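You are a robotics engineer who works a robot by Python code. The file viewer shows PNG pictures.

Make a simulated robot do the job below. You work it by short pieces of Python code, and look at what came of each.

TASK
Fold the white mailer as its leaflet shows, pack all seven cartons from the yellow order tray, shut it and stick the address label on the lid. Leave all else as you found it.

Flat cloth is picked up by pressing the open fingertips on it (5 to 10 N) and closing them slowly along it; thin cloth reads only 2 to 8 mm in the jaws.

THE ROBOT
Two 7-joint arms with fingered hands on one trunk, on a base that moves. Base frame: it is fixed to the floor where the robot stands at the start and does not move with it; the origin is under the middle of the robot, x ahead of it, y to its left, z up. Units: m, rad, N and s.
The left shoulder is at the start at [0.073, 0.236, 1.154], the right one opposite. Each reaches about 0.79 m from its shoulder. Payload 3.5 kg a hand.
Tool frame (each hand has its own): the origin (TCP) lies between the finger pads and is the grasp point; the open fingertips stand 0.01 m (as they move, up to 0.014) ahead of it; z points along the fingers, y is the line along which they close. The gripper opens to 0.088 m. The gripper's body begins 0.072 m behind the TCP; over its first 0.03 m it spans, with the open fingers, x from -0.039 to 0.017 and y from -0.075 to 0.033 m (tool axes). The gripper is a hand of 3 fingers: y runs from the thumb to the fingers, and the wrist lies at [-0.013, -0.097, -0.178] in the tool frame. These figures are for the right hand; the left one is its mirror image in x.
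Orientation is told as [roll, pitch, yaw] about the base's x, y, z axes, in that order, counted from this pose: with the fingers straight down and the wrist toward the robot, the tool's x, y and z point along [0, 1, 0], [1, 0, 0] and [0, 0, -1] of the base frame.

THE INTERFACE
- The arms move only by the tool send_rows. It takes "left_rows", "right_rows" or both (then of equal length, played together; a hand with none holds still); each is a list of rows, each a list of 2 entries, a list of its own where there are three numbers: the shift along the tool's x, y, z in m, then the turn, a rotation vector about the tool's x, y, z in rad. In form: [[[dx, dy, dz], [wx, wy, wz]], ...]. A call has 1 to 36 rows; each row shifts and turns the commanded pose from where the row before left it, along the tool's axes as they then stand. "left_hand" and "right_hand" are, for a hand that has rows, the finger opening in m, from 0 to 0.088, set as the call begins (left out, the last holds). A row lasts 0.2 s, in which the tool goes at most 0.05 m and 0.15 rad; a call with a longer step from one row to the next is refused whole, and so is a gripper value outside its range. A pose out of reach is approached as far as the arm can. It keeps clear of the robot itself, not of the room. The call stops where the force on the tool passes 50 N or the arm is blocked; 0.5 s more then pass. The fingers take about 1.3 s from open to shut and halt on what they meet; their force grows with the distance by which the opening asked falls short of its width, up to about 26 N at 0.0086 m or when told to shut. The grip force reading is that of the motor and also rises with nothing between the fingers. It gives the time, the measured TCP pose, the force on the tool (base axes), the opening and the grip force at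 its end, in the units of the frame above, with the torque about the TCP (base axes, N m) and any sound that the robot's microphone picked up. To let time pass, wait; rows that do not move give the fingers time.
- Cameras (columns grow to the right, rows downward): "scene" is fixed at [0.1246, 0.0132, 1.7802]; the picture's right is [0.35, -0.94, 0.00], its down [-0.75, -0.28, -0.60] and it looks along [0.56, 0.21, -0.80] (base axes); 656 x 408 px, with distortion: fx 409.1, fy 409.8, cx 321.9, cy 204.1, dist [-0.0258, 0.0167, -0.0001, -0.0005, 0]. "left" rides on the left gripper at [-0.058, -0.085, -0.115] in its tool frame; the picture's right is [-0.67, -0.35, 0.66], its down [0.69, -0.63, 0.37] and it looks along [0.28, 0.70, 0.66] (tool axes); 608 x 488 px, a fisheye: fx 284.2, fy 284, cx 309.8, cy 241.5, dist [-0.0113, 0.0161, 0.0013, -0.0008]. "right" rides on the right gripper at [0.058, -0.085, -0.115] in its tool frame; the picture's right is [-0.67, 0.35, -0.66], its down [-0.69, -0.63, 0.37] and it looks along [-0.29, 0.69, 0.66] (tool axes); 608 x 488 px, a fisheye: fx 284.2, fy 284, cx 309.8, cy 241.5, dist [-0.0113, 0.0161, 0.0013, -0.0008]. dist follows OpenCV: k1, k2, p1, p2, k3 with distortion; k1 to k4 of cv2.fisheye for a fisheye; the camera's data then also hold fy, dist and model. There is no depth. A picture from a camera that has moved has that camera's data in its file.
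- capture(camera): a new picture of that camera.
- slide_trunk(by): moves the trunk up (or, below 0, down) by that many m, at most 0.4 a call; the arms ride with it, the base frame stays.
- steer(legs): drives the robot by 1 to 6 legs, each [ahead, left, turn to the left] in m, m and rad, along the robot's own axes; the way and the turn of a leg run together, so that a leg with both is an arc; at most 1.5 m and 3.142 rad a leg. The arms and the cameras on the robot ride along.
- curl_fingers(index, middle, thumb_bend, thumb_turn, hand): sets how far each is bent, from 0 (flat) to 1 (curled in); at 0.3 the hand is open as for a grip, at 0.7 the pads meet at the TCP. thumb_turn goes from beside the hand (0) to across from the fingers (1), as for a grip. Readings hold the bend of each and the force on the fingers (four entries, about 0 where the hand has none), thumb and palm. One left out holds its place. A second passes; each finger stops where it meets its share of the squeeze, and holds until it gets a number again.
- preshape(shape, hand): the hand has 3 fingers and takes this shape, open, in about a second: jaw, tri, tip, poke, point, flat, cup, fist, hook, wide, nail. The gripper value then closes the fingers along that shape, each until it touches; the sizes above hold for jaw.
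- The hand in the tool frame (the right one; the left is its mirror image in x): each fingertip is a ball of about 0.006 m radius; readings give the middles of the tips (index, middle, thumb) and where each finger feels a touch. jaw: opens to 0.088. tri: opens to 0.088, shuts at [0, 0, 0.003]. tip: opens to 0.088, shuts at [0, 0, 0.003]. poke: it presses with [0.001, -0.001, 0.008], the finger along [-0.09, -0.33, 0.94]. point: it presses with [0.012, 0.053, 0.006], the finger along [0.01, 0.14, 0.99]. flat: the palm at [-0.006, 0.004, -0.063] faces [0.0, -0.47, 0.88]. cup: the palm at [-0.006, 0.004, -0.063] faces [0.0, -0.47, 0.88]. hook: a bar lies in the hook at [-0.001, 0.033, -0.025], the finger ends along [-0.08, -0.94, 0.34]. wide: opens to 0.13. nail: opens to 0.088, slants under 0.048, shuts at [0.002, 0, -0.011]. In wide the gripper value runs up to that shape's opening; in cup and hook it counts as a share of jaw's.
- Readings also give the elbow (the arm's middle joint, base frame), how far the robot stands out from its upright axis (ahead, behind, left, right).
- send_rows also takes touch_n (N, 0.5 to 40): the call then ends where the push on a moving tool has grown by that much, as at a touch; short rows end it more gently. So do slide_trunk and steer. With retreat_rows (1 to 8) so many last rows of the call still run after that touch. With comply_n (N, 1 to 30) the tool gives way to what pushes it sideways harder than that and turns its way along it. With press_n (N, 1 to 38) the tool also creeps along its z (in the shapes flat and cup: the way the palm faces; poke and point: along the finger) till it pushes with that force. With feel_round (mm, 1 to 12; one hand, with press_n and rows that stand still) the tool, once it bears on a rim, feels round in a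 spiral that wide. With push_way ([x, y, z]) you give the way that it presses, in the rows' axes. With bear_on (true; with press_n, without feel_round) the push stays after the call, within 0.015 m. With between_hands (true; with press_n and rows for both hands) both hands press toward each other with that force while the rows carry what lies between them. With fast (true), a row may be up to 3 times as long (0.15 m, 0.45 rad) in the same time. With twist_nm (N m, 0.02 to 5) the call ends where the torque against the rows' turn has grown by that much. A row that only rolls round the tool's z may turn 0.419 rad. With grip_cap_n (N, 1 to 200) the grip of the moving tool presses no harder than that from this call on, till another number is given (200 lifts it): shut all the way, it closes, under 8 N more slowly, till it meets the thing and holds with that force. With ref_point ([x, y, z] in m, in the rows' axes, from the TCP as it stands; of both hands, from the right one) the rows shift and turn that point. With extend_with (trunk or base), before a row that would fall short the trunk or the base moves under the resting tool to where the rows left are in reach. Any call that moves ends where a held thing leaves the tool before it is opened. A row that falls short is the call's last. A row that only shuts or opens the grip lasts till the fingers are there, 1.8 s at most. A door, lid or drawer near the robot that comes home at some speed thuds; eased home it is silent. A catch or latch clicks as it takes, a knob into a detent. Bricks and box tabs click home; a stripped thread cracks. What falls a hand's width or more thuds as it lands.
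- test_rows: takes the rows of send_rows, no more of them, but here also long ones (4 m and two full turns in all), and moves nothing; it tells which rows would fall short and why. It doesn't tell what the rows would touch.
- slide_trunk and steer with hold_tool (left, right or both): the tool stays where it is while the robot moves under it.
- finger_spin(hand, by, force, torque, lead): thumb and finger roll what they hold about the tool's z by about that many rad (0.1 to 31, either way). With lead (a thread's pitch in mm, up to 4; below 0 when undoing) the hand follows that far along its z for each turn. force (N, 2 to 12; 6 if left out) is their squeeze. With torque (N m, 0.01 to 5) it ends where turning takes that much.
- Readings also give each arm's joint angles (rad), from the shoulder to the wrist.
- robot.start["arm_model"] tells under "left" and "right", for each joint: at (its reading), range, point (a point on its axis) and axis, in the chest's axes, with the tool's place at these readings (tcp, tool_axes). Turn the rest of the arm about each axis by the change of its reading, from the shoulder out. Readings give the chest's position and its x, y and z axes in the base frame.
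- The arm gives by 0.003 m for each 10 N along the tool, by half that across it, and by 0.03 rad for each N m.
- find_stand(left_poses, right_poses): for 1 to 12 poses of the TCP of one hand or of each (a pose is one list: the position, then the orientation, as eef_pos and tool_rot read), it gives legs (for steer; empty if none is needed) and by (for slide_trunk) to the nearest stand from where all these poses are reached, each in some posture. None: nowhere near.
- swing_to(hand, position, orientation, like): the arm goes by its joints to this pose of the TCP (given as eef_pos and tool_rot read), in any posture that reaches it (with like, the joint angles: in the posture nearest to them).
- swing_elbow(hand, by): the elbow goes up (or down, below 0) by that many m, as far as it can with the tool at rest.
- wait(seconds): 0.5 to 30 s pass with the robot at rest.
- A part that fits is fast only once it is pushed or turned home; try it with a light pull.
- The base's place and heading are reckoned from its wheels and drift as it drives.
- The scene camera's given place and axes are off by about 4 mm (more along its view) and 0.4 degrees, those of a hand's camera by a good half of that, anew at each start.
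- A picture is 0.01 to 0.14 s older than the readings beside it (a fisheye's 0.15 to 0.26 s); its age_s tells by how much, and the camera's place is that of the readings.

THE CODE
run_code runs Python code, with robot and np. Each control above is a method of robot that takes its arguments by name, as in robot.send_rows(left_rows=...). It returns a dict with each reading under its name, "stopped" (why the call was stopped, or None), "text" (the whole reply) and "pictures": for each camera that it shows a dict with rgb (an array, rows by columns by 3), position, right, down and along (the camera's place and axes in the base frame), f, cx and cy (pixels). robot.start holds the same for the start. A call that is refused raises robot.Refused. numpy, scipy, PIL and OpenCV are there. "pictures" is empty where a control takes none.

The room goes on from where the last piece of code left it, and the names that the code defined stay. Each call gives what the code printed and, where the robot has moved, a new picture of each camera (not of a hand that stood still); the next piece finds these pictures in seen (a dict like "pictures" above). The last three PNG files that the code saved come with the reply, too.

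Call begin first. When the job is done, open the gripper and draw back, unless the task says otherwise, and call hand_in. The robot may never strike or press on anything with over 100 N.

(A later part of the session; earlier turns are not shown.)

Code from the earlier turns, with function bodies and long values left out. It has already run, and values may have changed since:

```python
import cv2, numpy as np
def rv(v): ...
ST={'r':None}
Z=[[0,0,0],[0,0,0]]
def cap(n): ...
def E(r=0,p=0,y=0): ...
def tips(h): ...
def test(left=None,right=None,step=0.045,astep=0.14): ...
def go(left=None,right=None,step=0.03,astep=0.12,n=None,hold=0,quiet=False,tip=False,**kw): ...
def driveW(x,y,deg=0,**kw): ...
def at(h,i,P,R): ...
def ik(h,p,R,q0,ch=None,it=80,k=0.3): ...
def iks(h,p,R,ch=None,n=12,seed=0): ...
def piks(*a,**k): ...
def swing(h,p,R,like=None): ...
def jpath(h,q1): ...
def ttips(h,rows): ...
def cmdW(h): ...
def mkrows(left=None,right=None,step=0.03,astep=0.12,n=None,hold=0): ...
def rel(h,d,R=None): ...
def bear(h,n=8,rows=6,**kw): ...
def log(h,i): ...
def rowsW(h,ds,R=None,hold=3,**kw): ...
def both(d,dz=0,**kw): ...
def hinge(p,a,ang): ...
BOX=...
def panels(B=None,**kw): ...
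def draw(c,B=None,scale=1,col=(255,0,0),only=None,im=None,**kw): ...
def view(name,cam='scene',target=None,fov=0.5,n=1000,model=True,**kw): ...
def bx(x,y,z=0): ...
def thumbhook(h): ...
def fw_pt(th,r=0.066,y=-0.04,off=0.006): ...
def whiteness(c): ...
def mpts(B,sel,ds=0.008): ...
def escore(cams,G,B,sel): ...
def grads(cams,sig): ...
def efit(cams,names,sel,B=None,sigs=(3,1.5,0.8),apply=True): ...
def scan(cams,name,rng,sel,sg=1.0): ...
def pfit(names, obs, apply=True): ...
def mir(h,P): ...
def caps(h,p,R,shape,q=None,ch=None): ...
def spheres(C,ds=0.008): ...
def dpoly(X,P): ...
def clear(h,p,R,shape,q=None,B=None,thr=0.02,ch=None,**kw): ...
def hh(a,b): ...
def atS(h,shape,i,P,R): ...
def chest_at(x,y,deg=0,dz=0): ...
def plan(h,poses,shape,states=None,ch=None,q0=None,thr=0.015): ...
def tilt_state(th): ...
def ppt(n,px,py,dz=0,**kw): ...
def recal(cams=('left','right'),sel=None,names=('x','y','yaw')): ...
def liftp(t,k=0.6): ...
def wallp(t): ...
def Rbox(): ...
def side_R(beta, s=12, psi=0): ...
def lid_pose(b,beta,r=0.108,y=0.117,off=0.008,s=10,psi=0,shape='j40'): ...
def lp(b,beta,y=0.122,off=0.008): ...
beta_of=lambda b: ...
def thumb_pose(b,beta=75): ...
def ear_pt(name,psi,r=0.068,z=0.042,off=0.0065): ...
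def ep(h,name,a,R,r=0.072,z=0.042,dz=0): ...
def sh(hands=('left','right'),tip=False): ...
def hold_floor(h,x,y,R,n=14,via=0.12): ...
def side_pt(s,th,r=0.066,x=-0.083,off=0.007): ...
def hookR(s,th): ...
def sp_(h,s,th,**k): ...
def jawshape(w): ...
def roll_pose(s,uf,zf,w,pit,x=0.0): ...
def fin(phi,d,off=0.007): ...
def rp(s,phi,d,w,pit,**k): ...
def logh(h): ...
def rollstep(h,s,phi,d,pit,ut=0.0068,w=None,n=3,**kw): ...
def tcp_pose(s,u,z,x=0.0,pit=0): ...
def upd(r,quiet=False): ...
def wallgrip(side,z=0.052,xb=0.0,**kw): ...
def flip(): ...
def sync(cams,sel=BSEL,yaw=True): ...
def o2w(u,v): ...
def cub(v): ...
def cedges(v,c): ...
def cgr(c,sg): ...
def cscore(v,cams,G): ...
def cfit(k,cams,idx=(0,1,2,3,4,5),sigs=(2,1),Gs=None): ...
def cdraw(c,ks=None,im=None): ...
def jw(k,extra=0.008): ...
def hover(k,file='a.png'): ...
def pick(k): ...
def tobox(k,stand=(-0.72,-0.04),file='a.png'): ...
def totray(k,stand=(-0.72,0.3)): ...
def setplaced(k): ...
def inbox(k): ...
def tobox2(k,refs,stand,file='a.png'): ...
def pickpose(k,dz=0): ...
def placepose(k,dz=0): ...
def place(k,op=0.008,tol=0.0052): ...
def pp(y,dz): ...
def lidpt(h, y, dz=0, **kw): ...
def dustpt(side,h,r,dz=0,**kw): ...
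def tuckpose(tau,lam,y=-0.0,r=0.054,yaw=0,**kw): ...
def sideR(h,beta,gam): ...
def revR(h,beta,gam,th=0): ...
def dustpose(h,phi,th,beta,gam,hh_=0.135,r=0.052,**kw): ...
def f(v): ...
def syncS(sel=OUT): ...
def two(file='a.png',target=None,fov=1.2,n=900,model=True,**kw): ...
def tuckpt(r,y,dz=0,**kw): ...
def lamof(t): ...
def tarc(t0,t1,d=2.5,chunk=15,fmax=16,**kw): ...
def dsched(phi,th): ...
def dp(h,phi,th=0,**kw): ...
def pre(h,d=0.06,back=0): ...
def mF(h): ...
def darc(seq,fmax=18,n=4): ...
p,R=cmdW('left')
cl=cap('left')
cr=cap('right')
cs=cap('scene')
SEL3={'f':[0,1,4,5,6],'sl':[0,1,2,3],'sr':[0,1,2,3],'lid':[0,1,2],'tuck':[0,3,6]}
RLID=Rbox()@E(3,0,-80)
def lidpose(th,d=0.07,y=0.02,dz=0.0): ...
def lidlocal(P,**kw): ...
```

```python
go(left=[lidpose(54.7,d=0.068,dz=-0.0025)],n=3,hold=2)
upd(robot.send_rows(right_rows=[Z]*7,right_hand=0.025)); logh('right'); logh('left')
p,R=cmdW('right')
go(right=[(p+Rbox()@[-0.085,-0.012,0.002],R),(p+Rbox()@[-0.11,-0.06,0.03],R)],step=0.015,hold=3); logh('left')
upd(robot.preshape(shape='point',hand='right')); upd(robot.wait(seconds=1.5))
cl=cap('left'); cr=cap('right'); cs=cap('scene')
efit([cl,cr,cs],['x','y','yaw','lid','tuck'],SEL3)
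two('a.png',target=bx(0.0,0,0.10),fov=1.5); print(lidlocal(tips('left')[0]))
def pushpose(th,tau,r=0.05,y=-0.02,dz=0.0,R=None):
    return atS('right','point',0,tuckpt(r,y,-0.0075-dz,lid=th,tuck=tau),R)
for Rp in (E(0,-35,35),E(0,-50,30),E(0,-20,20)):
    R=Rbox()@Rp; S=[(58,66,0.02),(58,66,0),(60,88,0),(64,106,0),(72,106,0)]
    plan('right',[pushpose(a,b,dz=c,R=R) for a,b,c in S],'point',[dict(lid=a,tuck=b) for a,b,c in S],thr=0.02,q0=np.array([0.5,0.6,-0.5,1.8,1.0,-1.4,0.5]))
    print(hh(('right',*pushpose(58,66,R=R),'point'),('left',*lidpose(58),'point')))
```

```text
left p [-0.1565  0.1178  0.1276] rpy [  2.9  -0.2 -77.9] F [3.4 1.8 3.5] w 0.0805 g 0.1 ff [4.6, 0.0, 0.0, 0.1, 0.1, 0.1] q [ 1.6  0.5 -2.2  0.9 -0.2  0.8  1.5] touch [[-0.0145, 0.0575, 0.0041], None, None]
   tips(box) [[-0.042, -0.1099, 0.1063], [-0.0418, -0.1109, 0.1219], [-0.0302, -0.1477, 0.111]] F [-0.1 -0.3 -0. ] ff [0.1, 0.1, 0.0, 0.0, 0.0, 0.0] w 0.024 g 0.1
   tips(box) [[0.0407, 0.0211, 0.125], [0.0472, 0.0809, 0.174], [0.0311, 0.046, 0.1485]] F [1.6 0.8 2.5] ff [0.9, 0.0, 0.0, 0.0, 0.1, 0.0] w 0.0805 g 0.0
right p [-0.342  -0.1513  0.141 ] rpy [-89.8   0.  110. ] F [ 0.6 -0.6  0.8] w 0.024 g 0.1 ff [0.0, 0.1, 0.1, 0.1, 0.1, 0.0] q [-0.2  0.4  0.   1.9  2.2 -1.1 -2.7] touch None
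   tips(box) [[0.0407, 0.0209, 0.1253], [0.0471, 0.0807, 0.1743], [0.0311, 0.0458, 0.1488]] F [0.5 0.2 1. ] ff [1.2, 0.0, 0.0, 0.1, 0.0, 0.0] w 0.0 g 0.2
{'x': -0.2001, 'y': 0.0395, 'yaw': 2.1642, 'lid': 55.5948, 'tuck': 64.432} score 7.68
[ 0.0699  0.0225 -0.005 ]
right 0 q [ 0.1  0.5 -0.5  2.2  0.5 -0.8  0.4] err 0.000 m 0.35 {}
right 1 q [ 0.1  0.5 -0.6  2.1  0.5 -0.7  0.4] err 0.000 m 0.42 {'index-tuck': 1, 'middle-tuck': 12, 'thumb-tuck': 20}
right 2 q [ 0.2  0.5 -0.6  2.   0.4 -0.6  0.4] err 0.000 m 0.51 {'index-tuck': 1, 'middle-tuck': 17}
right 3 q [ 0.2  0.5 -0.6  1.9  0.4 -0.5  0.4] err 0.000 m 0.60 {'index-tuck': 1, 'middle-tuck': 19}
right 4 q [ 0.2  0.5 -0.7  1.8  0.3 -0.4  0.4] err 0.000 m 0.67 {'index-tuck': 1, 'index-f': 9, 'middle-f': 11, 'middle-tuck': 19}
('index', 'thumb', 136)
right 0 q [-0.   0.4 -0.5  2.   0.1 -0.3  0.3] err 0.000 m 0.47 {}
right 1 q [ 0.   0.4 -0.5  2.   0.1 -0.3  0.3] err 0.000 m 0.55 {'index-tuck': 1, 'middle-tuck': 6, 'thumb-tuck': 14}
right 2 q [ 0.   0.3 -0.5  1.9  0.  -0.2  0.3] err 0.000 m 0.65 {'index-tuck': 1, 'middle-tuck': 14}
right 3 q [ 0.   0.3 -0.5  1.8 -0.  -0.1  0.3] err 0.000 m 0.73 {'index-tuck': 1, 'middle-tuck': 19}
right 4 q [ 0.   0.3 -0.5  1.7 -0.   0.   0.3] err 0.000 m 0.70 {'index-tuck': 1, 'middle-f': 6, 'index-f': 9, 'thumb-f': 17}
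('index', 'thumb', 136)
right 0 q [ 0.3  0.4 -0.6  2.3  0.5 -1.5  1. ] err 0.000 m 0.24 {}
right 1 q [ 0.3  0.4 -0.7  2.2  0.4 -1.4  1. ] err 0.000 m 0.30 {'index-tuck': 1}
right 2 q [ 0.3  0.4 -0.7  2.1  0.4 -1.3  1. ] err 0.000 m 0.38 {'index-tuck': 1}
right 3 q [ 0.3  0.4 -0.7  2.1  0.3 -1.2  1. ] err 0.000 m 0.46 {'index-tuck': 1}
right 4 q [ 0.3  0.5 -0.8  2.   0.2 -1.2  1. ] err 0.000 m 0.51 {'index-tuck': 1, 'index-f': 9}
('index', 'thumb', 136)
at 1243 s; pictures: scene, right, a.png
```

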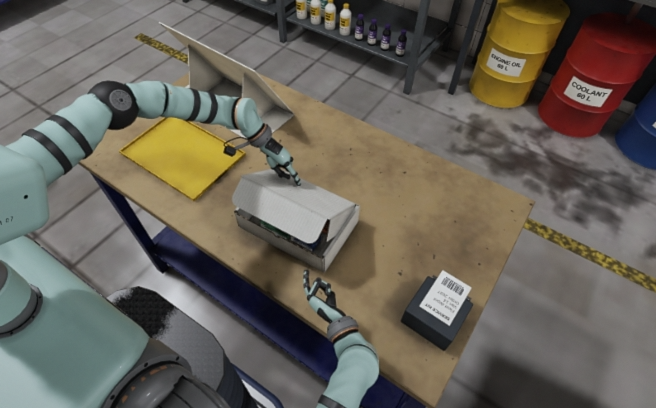

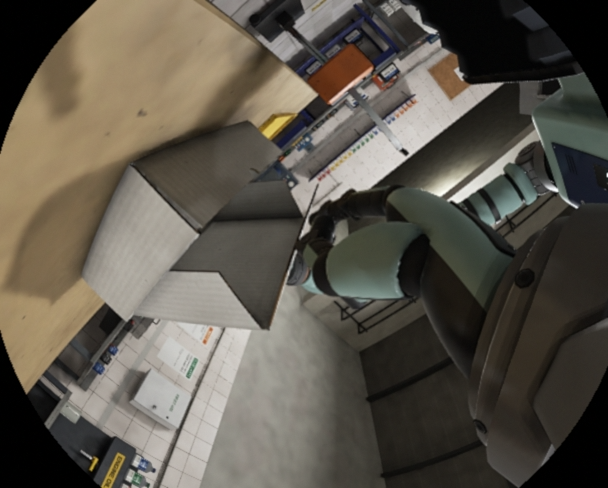

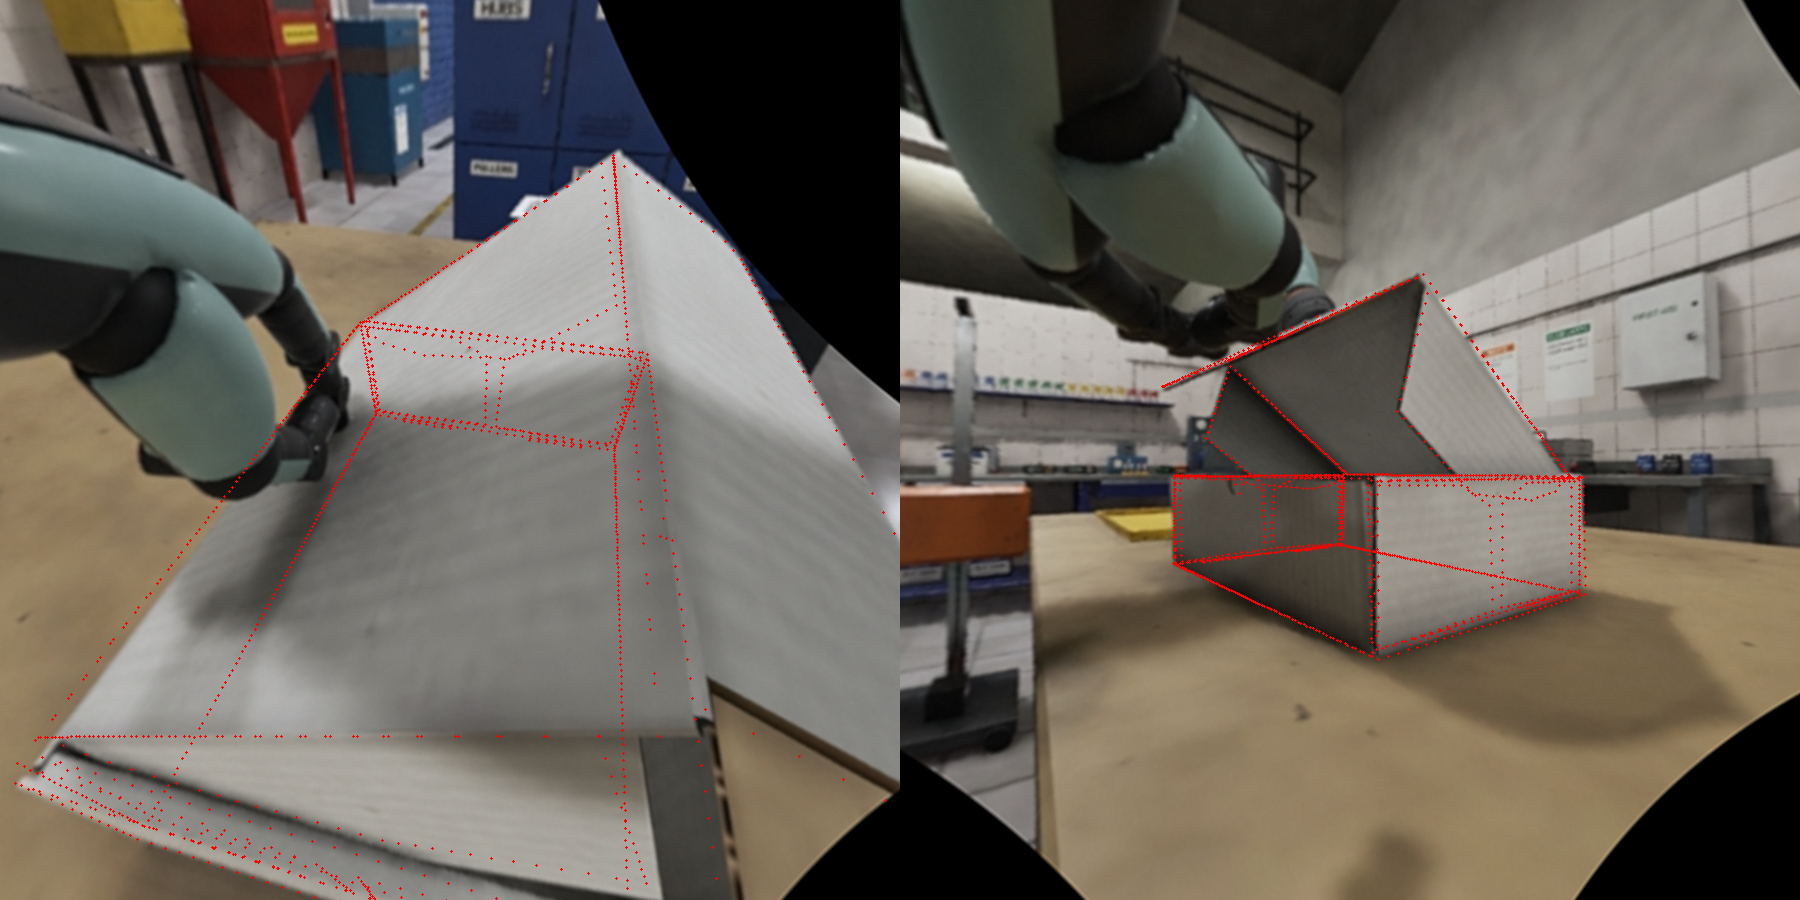

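```python
BOX.update(b=90,lid=53.6)
efit([cl,cr,cs],['x','y','yaw','lid','tuck'],SEL3,sigs=(1.5,0.8)); print(lidlocal(tips('left')[0]))
RP=Rbox()@E(0,-30,30)
def pushpose(th,tau,r=0.048,y=-0.0,dz=0.0):
    return at('right',0,tuckpt(r,y,-0.0075-dz,lid=th,tuck=tau),RP)
TH0=BOX['lid']; TA0=BOX['tuck']
wp=[(np.array([-0.38,-0.13,0.22]),Rbox()@E(-35,-25,70)),(pushpose(TH0,TA0,dz=0.04)[0]+[0,-0.02,0],RP),pushpose(TH0,TA0,dz=0.012)]
test(right=wp+[pushpose(TH0,TA0),pushpose(62,108),pushpose(71,108)])
go(right=wp,hold=2)
two('a.png',target=bx(-0.05,0,0.11),fov=1.5)
```

```text
{'x': -0.1988, 'y': 0.0399, 'yaw': 2.0223, 'lid': 53.9479, 'tuck': 64.7461} score 7.66
[ 0.0686  0.0222 -0.0064]
every row is in reach
right p [-0.3389  0.0024  0.1528] rpy [  0.  -29.7  31.9] F [ 0.  -0.4 -0.3] w 0.0808 g 0.1 ff [0.1, 0.0, 0.0, 0.1, 0.0, 0.0] q [ 0.1  0.2 -0.5  2.2  0.5 -1.1  0.4] touch None
at 1247 s; pictures: scene, right, left, a.png
```

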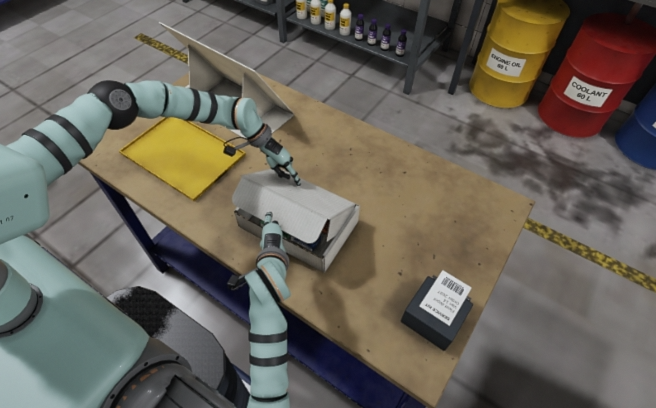

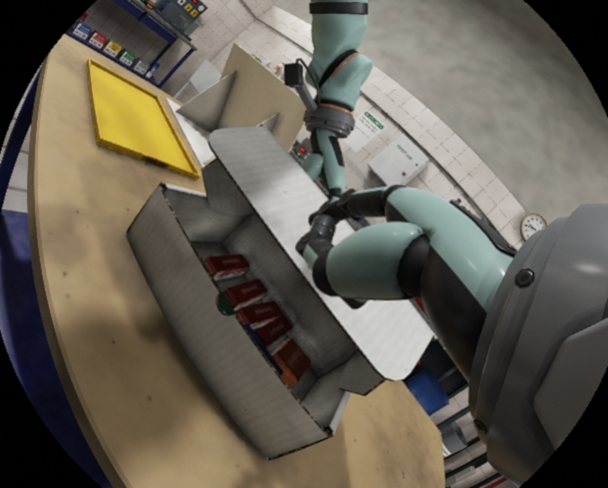

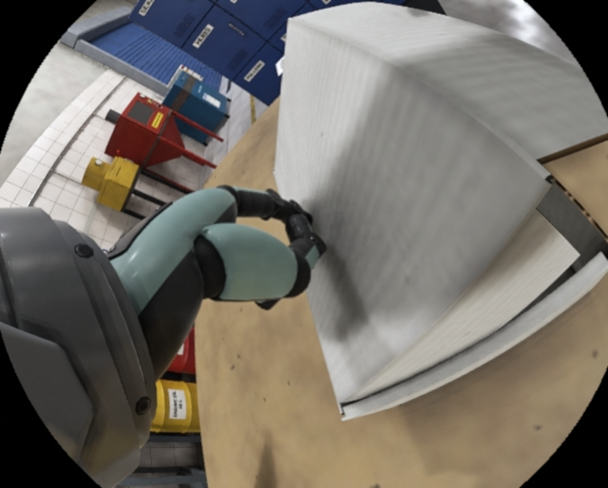

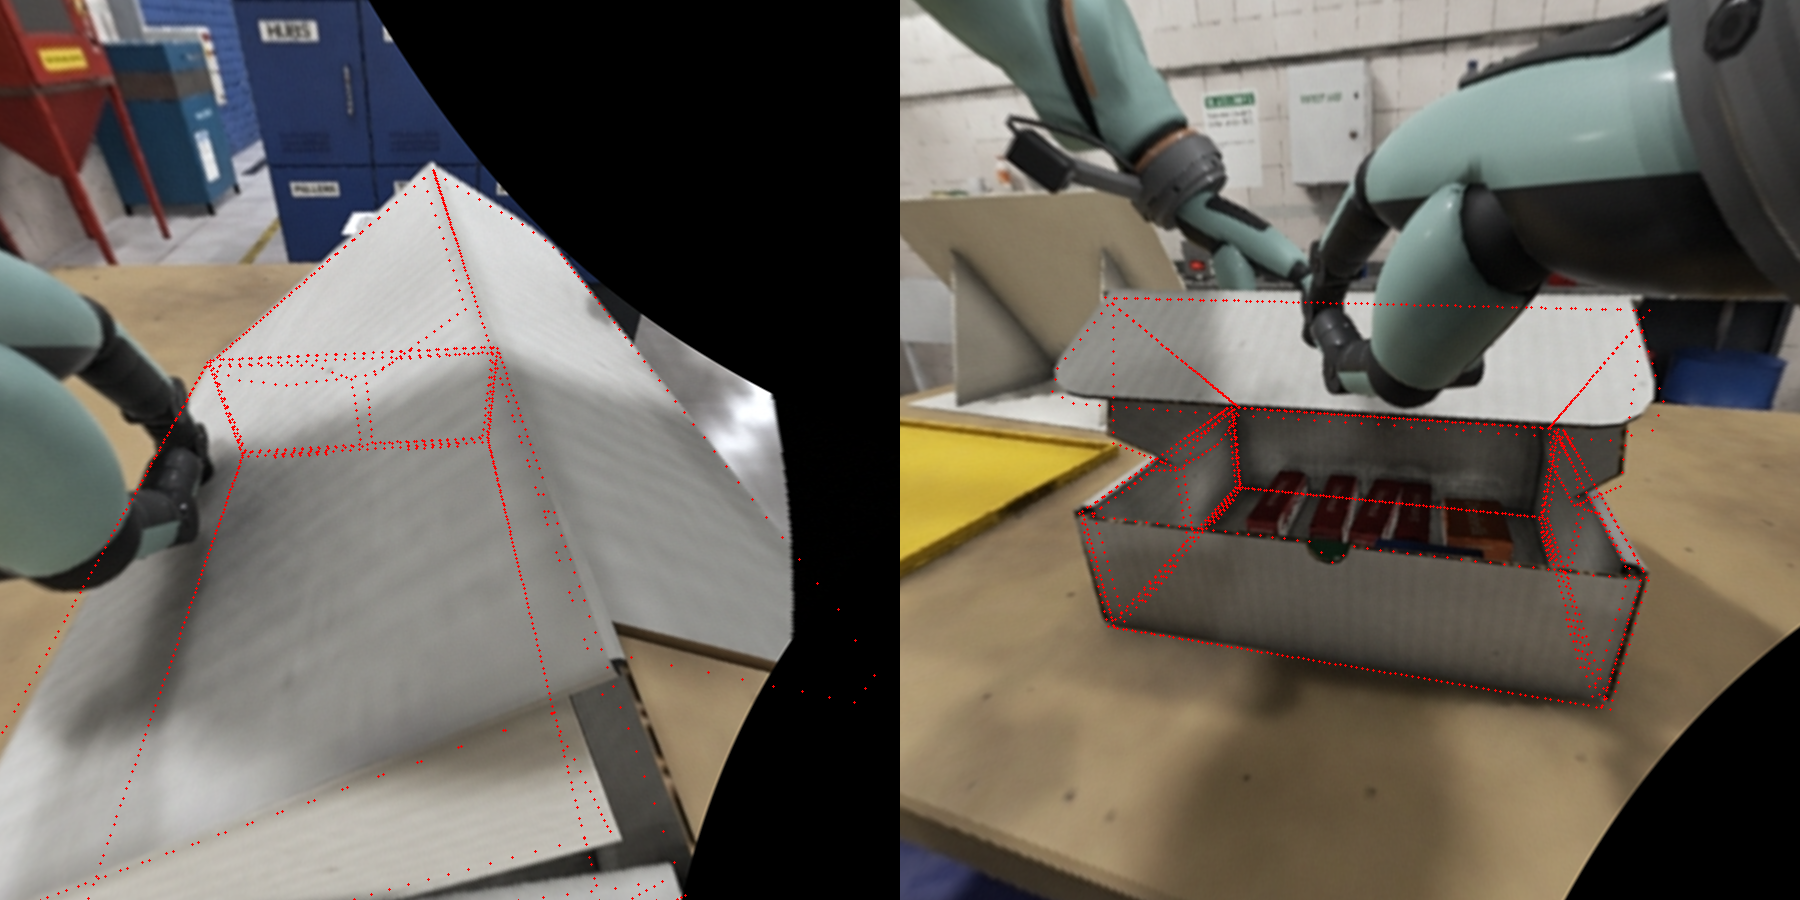

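```python
CST=[TH0,TA0]
def carc(seq,n=4,fmax=18):
    for th,ta in seq:
        a=CST[:]; wl=[];wr=[]
        for t in np.linspace(0,1,n+1)[1:]:
            tt=a[0]+(th-a[0])*t; tu=a[1]+(ta-a[1])*t
            wl.append(lidpose(tt,d=0.069,y=0.022,dz=-0.0025)); wr.append(pushpose(tt,tu))
        go(left=wl,right=wr,n=1,hold=3,quiet=True); CST[:]=[th,ta]
        print(th,ta,'L',mF('left').round(1),'R',mF('right').round(1),ST['r']['right_finger forces'],ST['r']['left_finger forces'])
        if max(np.linalg.norm(mF(h)) for h in ('left','right'))>fmax or ST['r'].get('stopped'): break
go(right=[pushpose(TH0,TA0)],n=3,quiet=True)
carc([(55.5,76),(57,88),(58.5,99),(60,108)])
cl=cap('left'); cr=cap('right'); cs=cap('scene')
SEL4={'f':[0,1,4,5,6],'sr':[0,1,2,3],'sl':[2],'lid':[0,1,2],'tuck':[0,1,2,3,4,5,6]}
B1=efit([cl,cr,cs],['x','y','yaw','lid','tuck'],SEL4,B={**BOX,'lid':59.5,'tuck':103},apply=False)
two('a.png',target=bx(-0.05,0,0.11),fov=1.5,**B1)
```

```text
55.5 76 L [ 1.2 -0.3  1.4] R [-1.1  0.4  0.9] [1.0, 0.0, 0.1, 0.0, 0.0, 0.0] [1.8, 0.0, 0.0, 0.1, 0.0, 0.0]
57 88 L [ 0.6 -0.3  2.1] R [-2.3 -1.   0.9] [1.8, 0.0, 0.0, 0.0, 0.0, 0.1] [2.0, 0.0, 0.1, 0.0, 0.0, 0.1]
58.5 99 L [1.4 0.6 1.3] R [-3.5 -0.9  1.8] [3.6, 0.0, 0.0, 0.0, 0.1, 0.1] [2.6, 0.0, 0.1, 0.0, 0.0, 0.0]
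60 108 L [0.8 0.  2.2] R [-3.9  1.1  1.6] [3.8, 0.1, 0.0, 0.0, 0.0, 0.1] [2.5, 0.0, 0.0, 0.0, 0.1, 0.0]
{'x': -0.2015, 'y': 0.0389, 'yaw': 2.5152, 'lid': 59.5992, 'tuck': 105.2165} score 7.0
at 1256 s; pictures: scene, right, left, a.png
```

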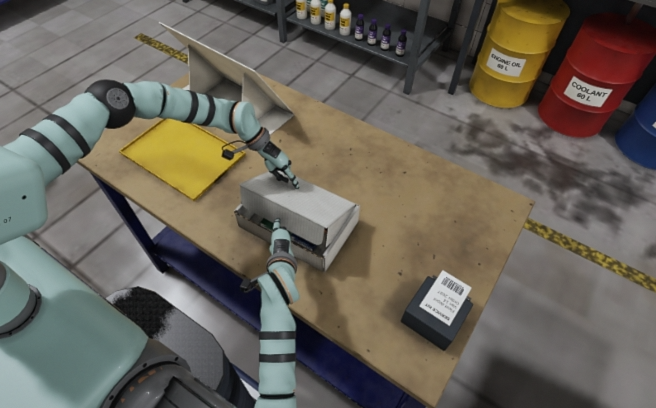

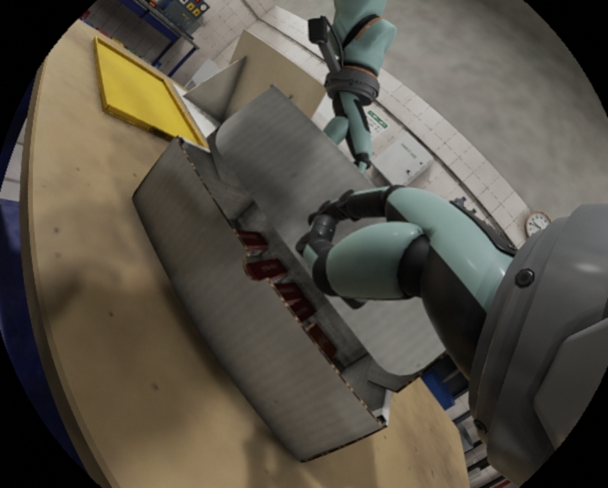

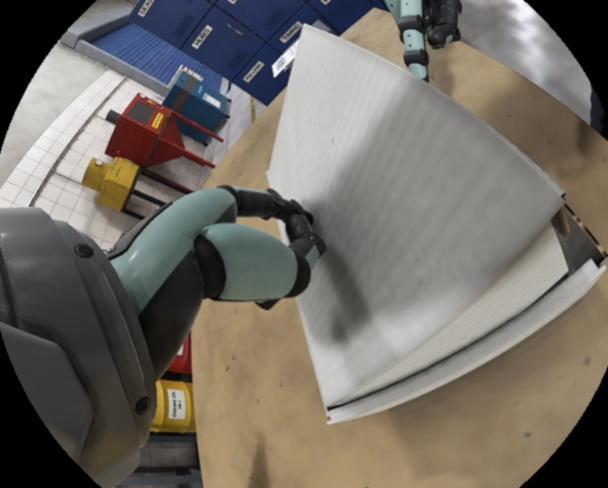

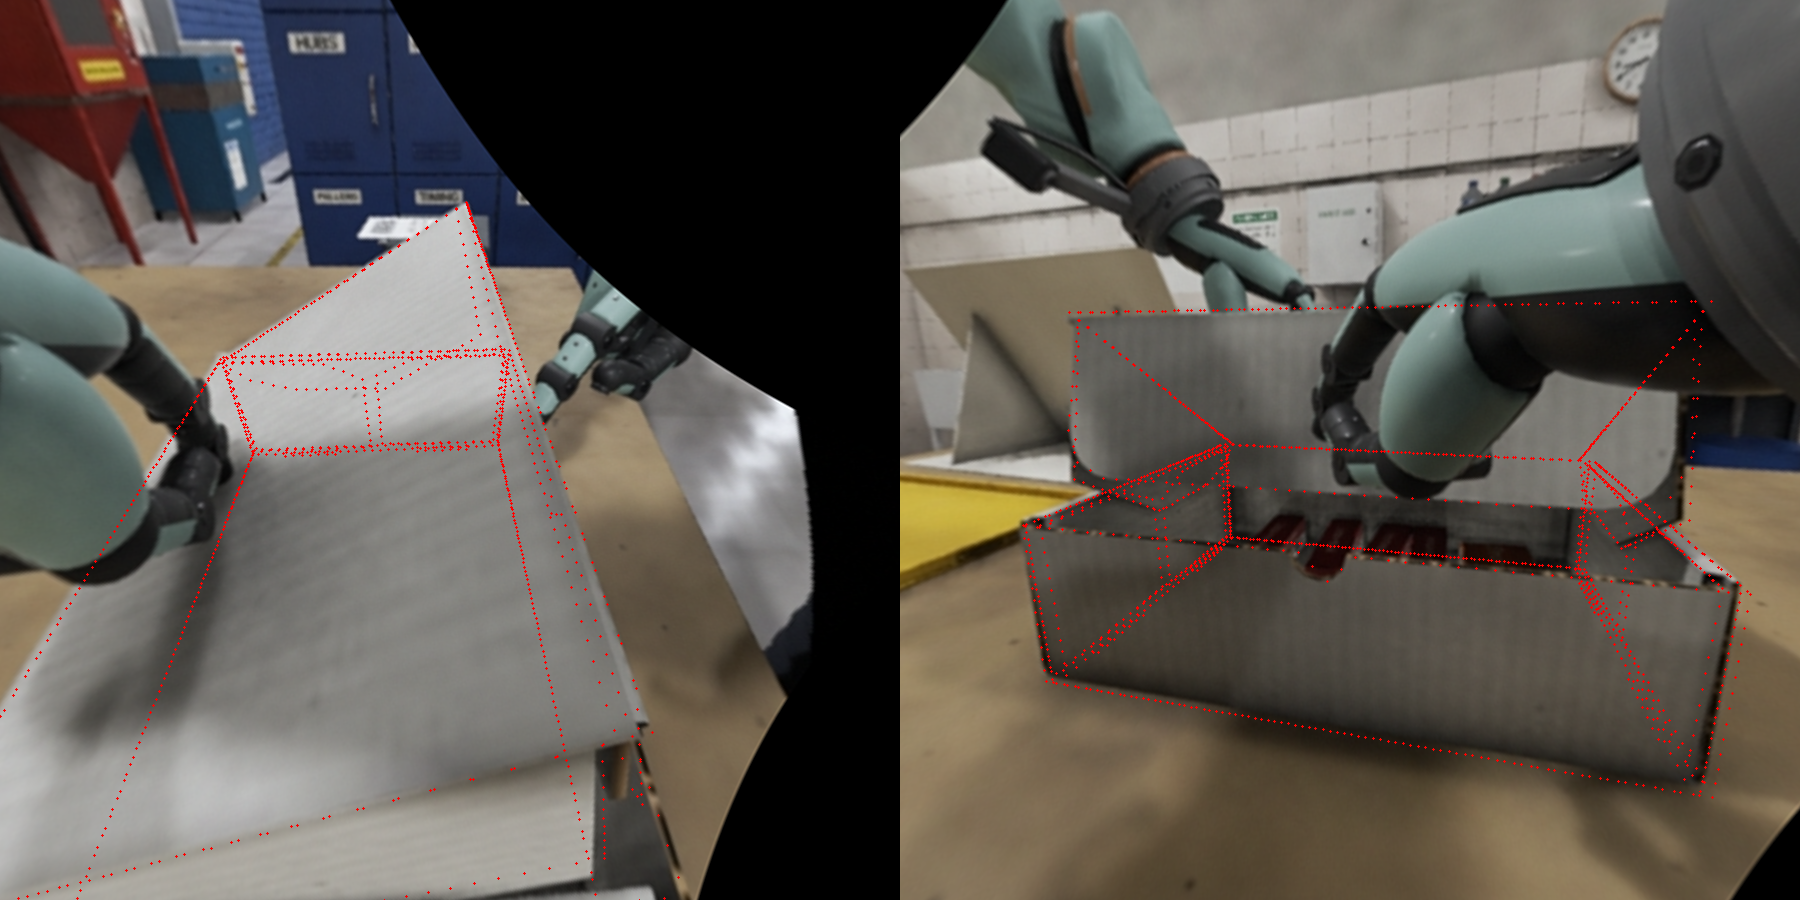

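```python
carc([(63,108),(66,108),(68.5,108),(71,107.5)],fmax=14)
cl=cap('left'); cr=cap('right'); cs=cap('scene')
two('a.png',target=bx(-0.05,0,0.09),fov=1.6,model=False)
_=view('b.png',cs,fov=0.45,target=bx(-0.02,0,0.08),model=False)
```

```text
63 108 L [ 0.2 -0.2  1.5] R [-2.8 -1.   1.3] [2.7, 0.0, 0.1, 0.0, 0.1, 0.1] [2.5, 0.0, 0.0, 0.0, 0.1, 0.1]
66 108 L [2.3 1.3 4. ] R [-3.2 -0.8  0. ] [3.2, 0.0, 0.0, 0.0, 0.1, 0.0] [4.6, 0.0, 0.0, 0.0, 0.0, 0.0]
68.5 108 L [ 3.2 -0.5  4.5] R [-3.6  0.5 -0.1] [3.5, 0.0, 0.0, 0.0, 0.1, 0.0] [5.2, 0.0, 0.0, 0.1, 0.0, 0.1]
71 107.5 L [ 1.  -1.1  3.6] R [-2.6 -0.5 -0.2] [2.3, 0.0, 0.1, 0.1, 0.0, 0.0] [3.6, 0.0, 0.1, 0.0, 0.1, 0.0]
at 1263 s; pictures: scene, right, left, a.png, b.png
```

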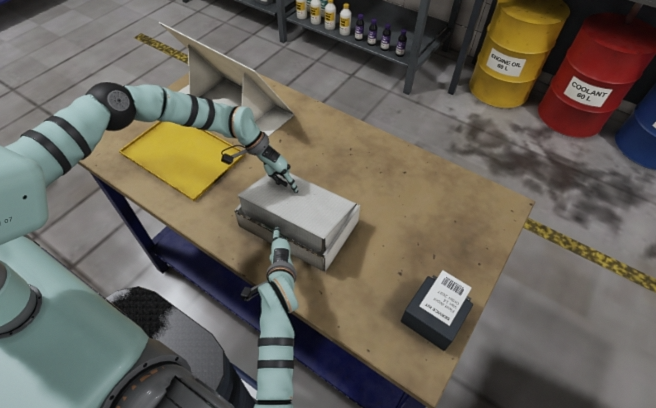

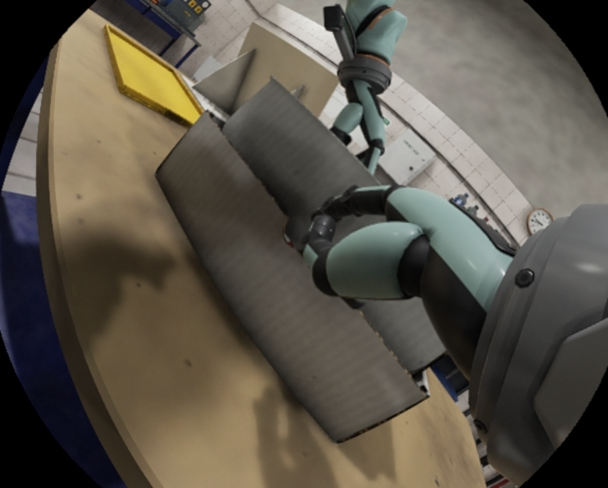

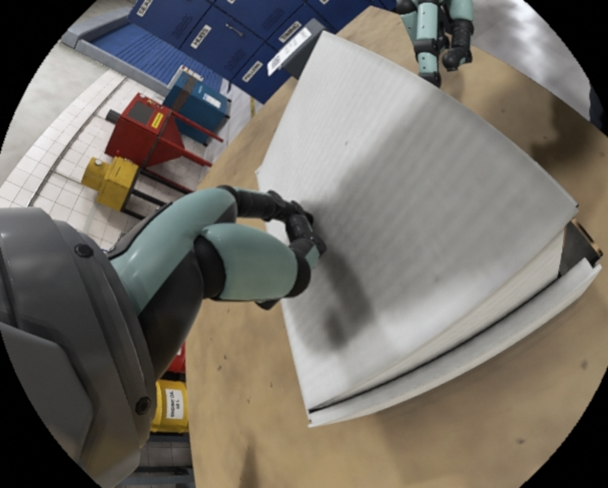

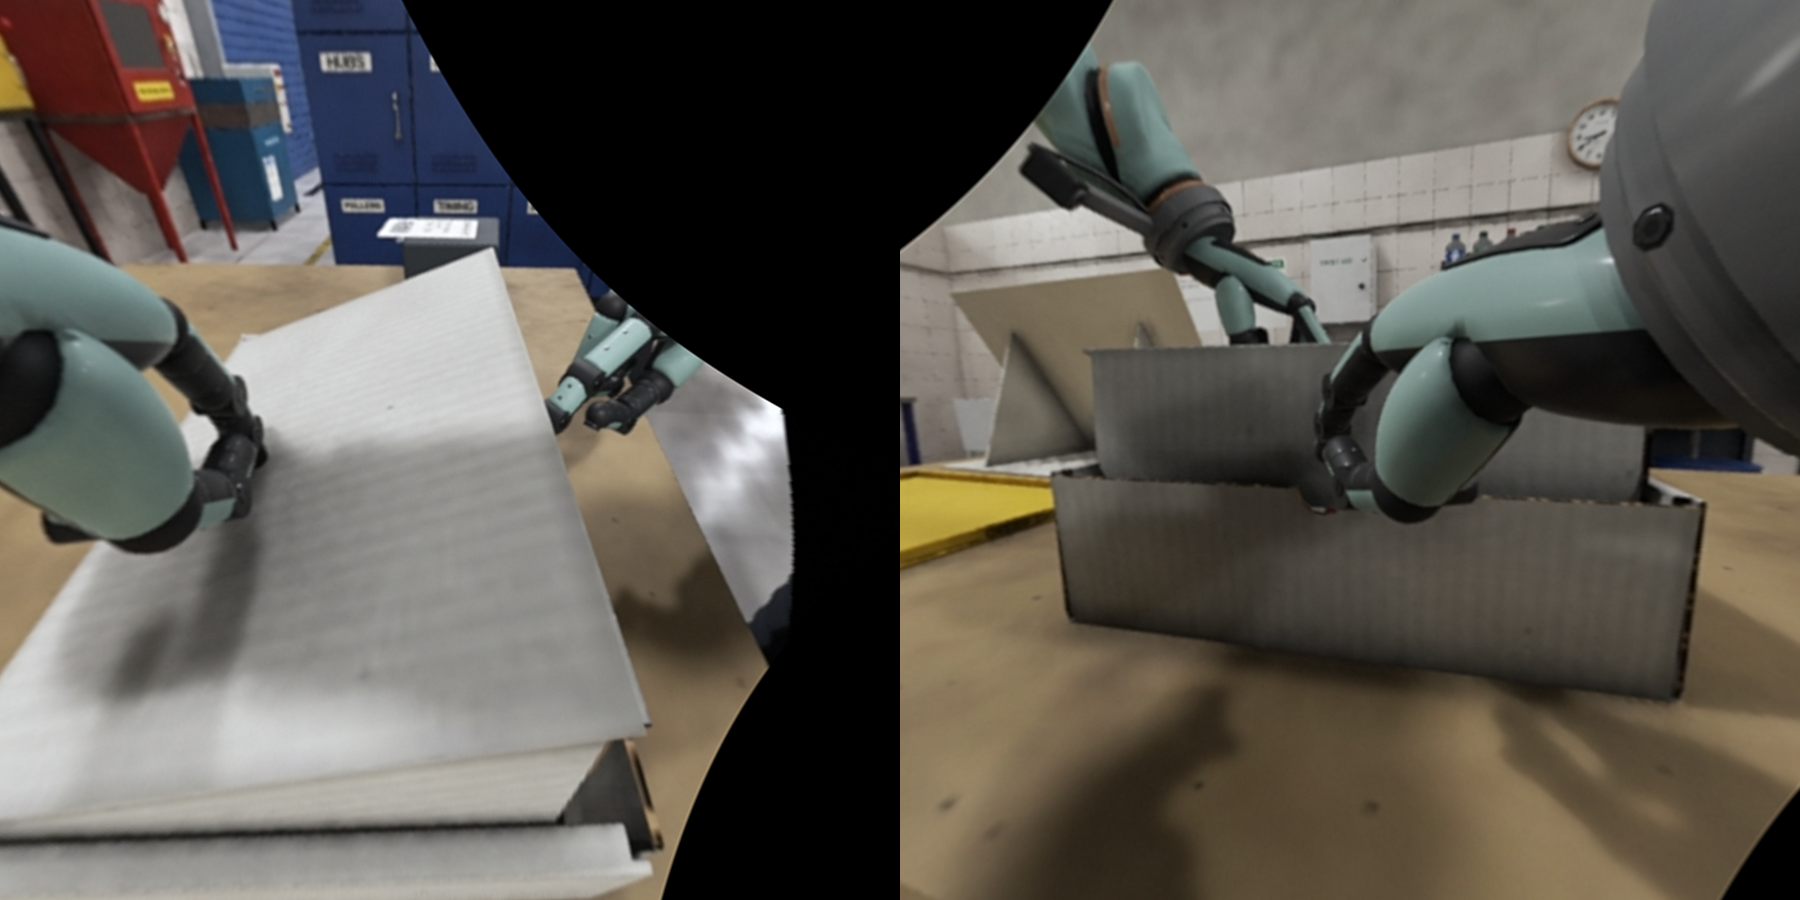

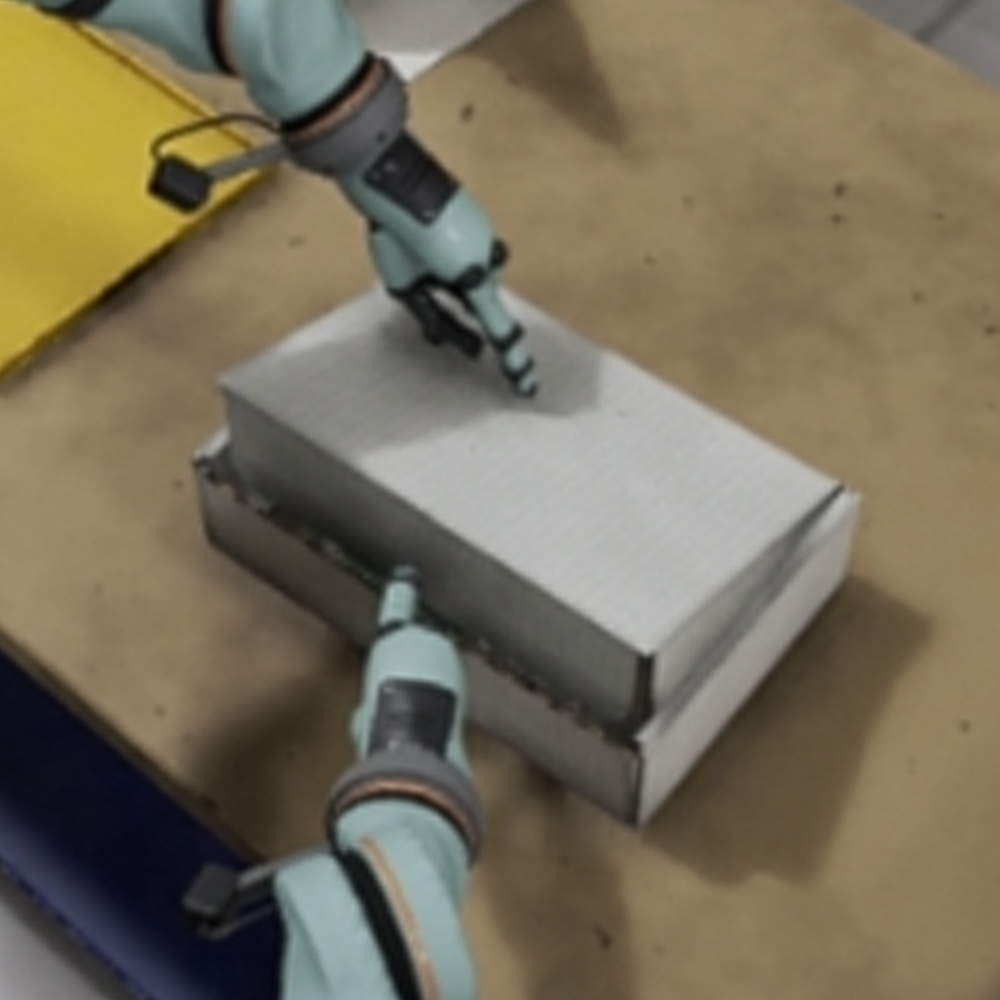

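```python
def lp2(th,dz=-0.0025): return lidpose(th,d=0.069,y=0.022,dz=dz)
go(left=[lp2(73.5)],right=[pushpose(73.5,106,r=0.041)],n=4,hold=2,quiet=True); print(mF('left').round(1),mF('right').round(1))
go(right=[pushpose(73.5,106,r=0.041,dz=0.012),pushpose(73.5,106,r=0.03,dz=0.05)],step=0.004,hold=3,quiet=True); print(mF('left').round(1),mF('right').round(1))
for th in (77,80,83):
    go(left=[lp2(th)],n=4,hold=3,quiet=True); print(th,mF('left').round(1),lidlocal(tips('left')[0],lid=th))
    if np.linalg.norm(mF('left'))>16: break
two('a.png',target=bx(-0.05,0,0.09),fov=1.6,model=False)
_=view('b.png',fov=0.45,target=bx(-0.02,0,0.08),model=False)
```

```text
[ 2.1 -0.8  4.6] [-2.5  0.4 -0.7]
[ 1.7 -0.3  4.3] [-0. -0. -0.]
77 [ 1.  -0.2  4.7] [ 0.0695  0.0233 -0.0073]
80 [0.2 1.1 4.2] [ 0.0682  0.0218 -0.0052]
83 [0.1 0.3 3.8] [ 0.0688  0.0227 -0.0061]
at 1274 s; pictures: scene, right, left, a.png, b.png
```

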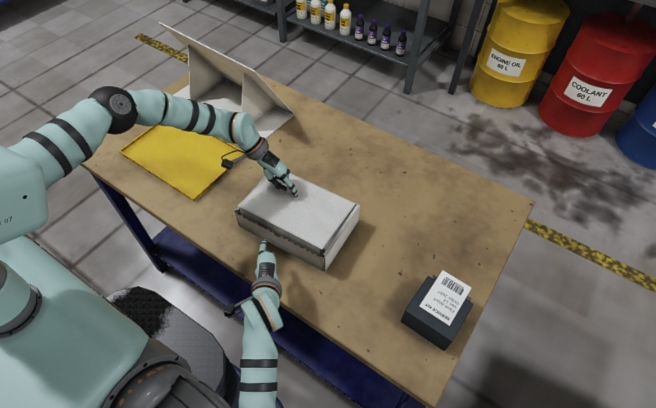

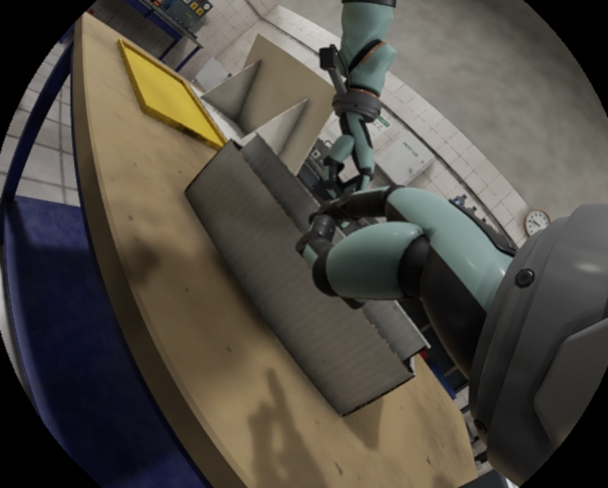

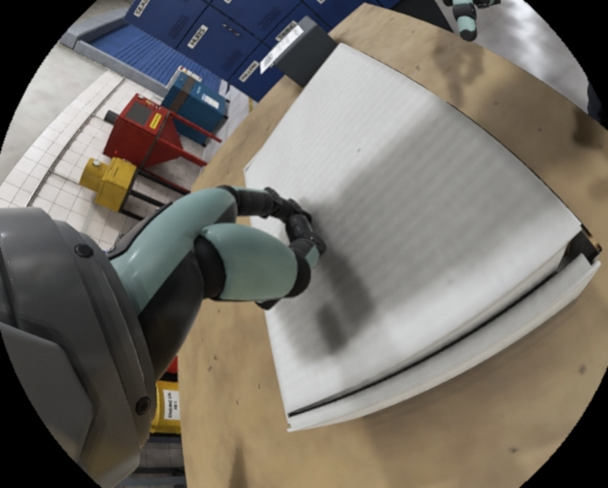

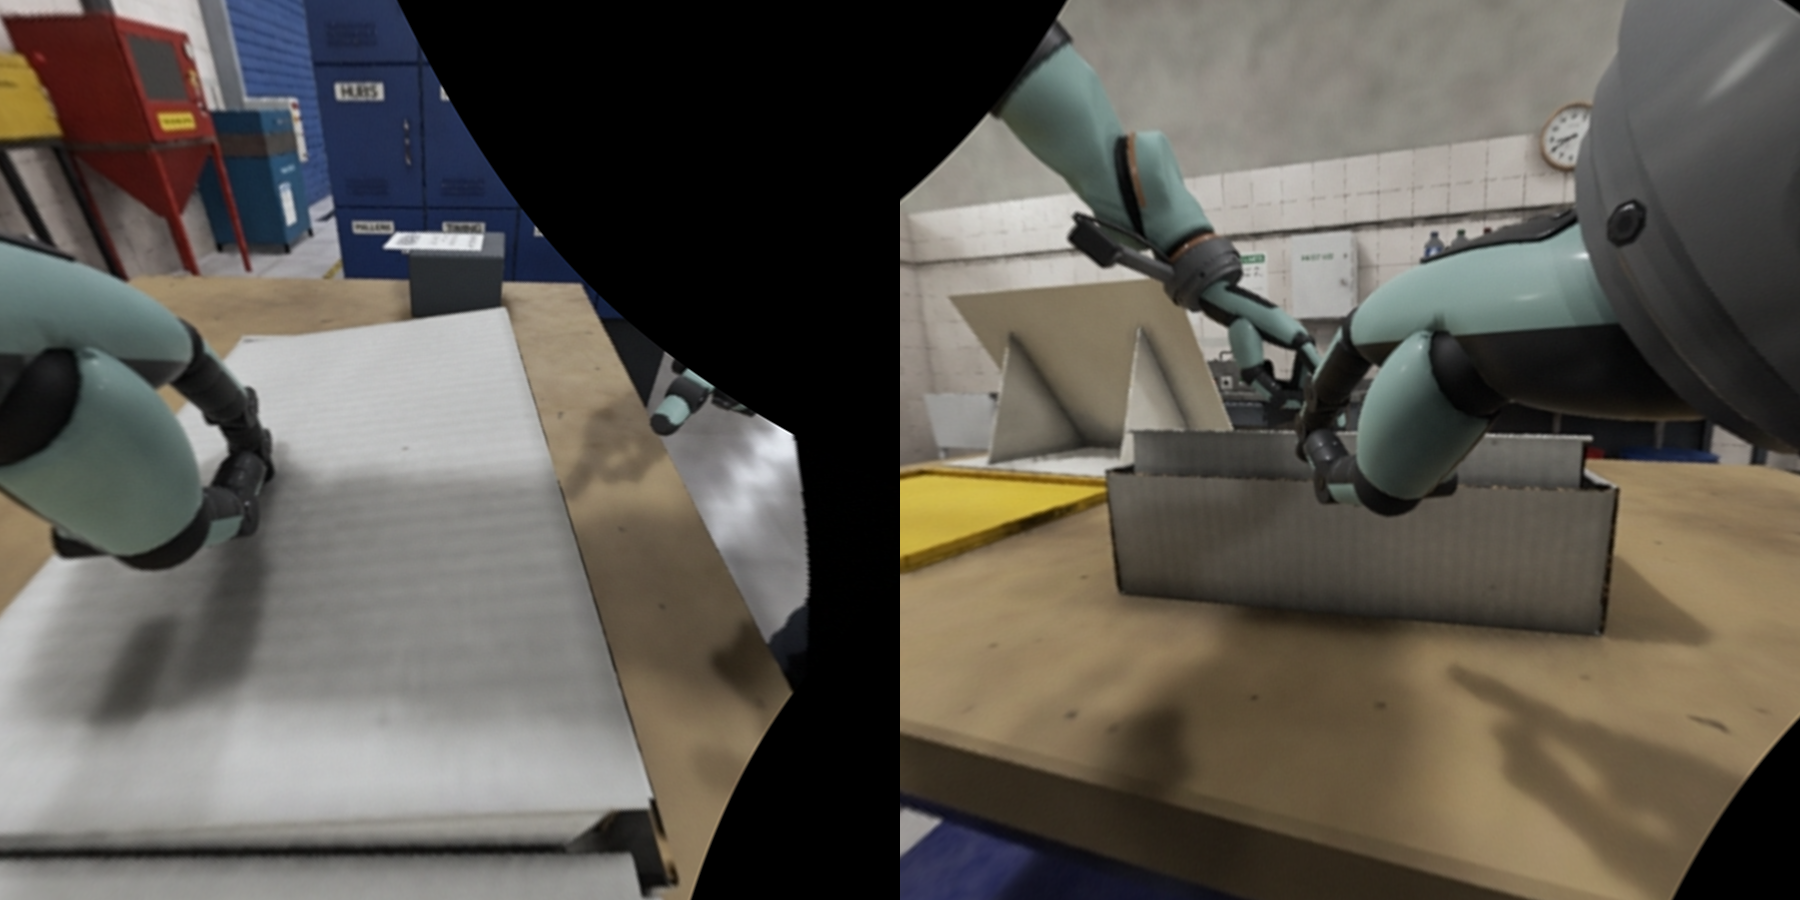

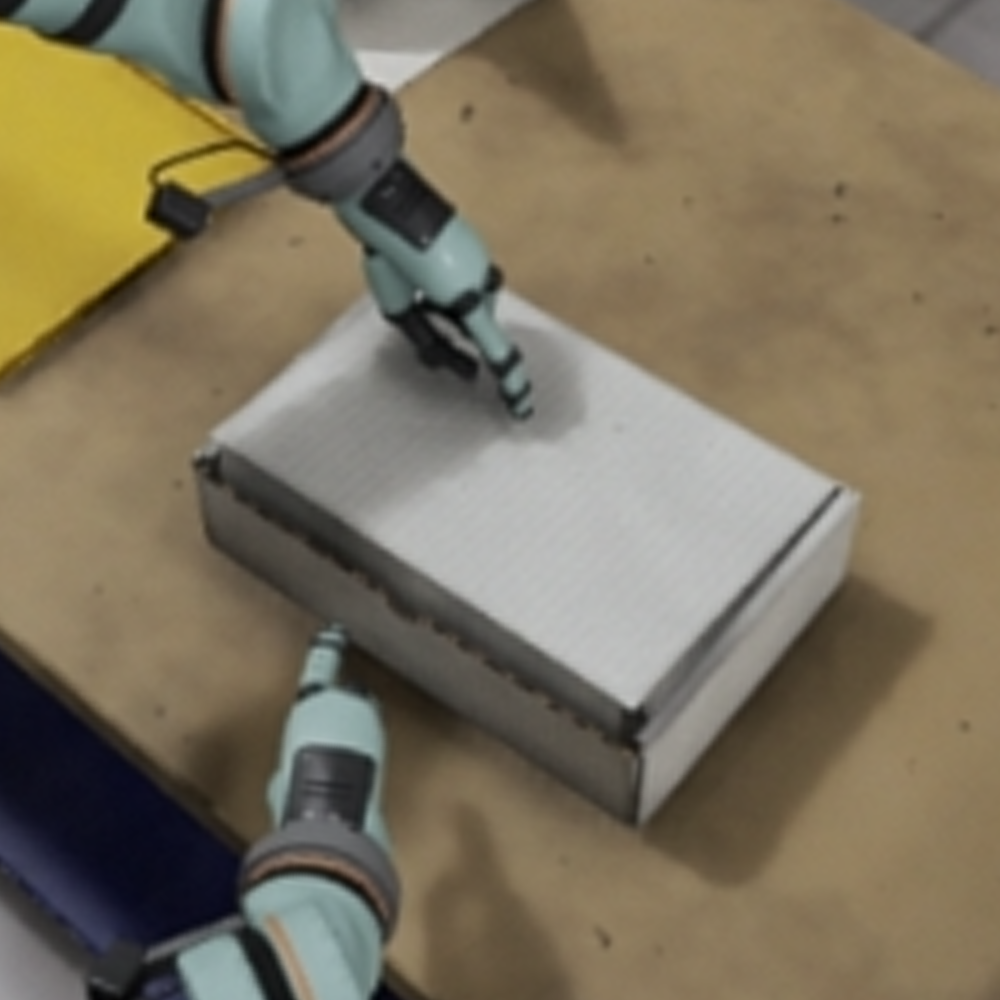

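```python
for th in (86,89,91,93,95):
    go(left=[lp2(th)],n=3,hold=3,quiet=True); print(th,mF('left').round(1),tips('left')[0].round(4))
    if np.linalg.norm(mF('left'))>11: break
two('a.png',target=bx(-0.05,0,0.07),fov=1.6,model=False)
_=view('b.png',fov=0.45,target=bx(-0.02,0,0.08),model=False)
```

```text
86 [ 1.4 -0.   3.6] [-0.1757  0.0638  0.0908]
89 [0.3 1.2 3.4] [-0.1754  0.0619  0.0876]
91 [0.7 1.1 3.8] [-0.1768  0.0621  0.0842]
93 [0.3 0.1 4.1] [-0.1774  0.0628  0.0834]
95 [-0.8  0.6  7.9] [-0.1764  0.0627  0.0842]
at 1281 s; pictures: scene, left, a.png, b.png
```

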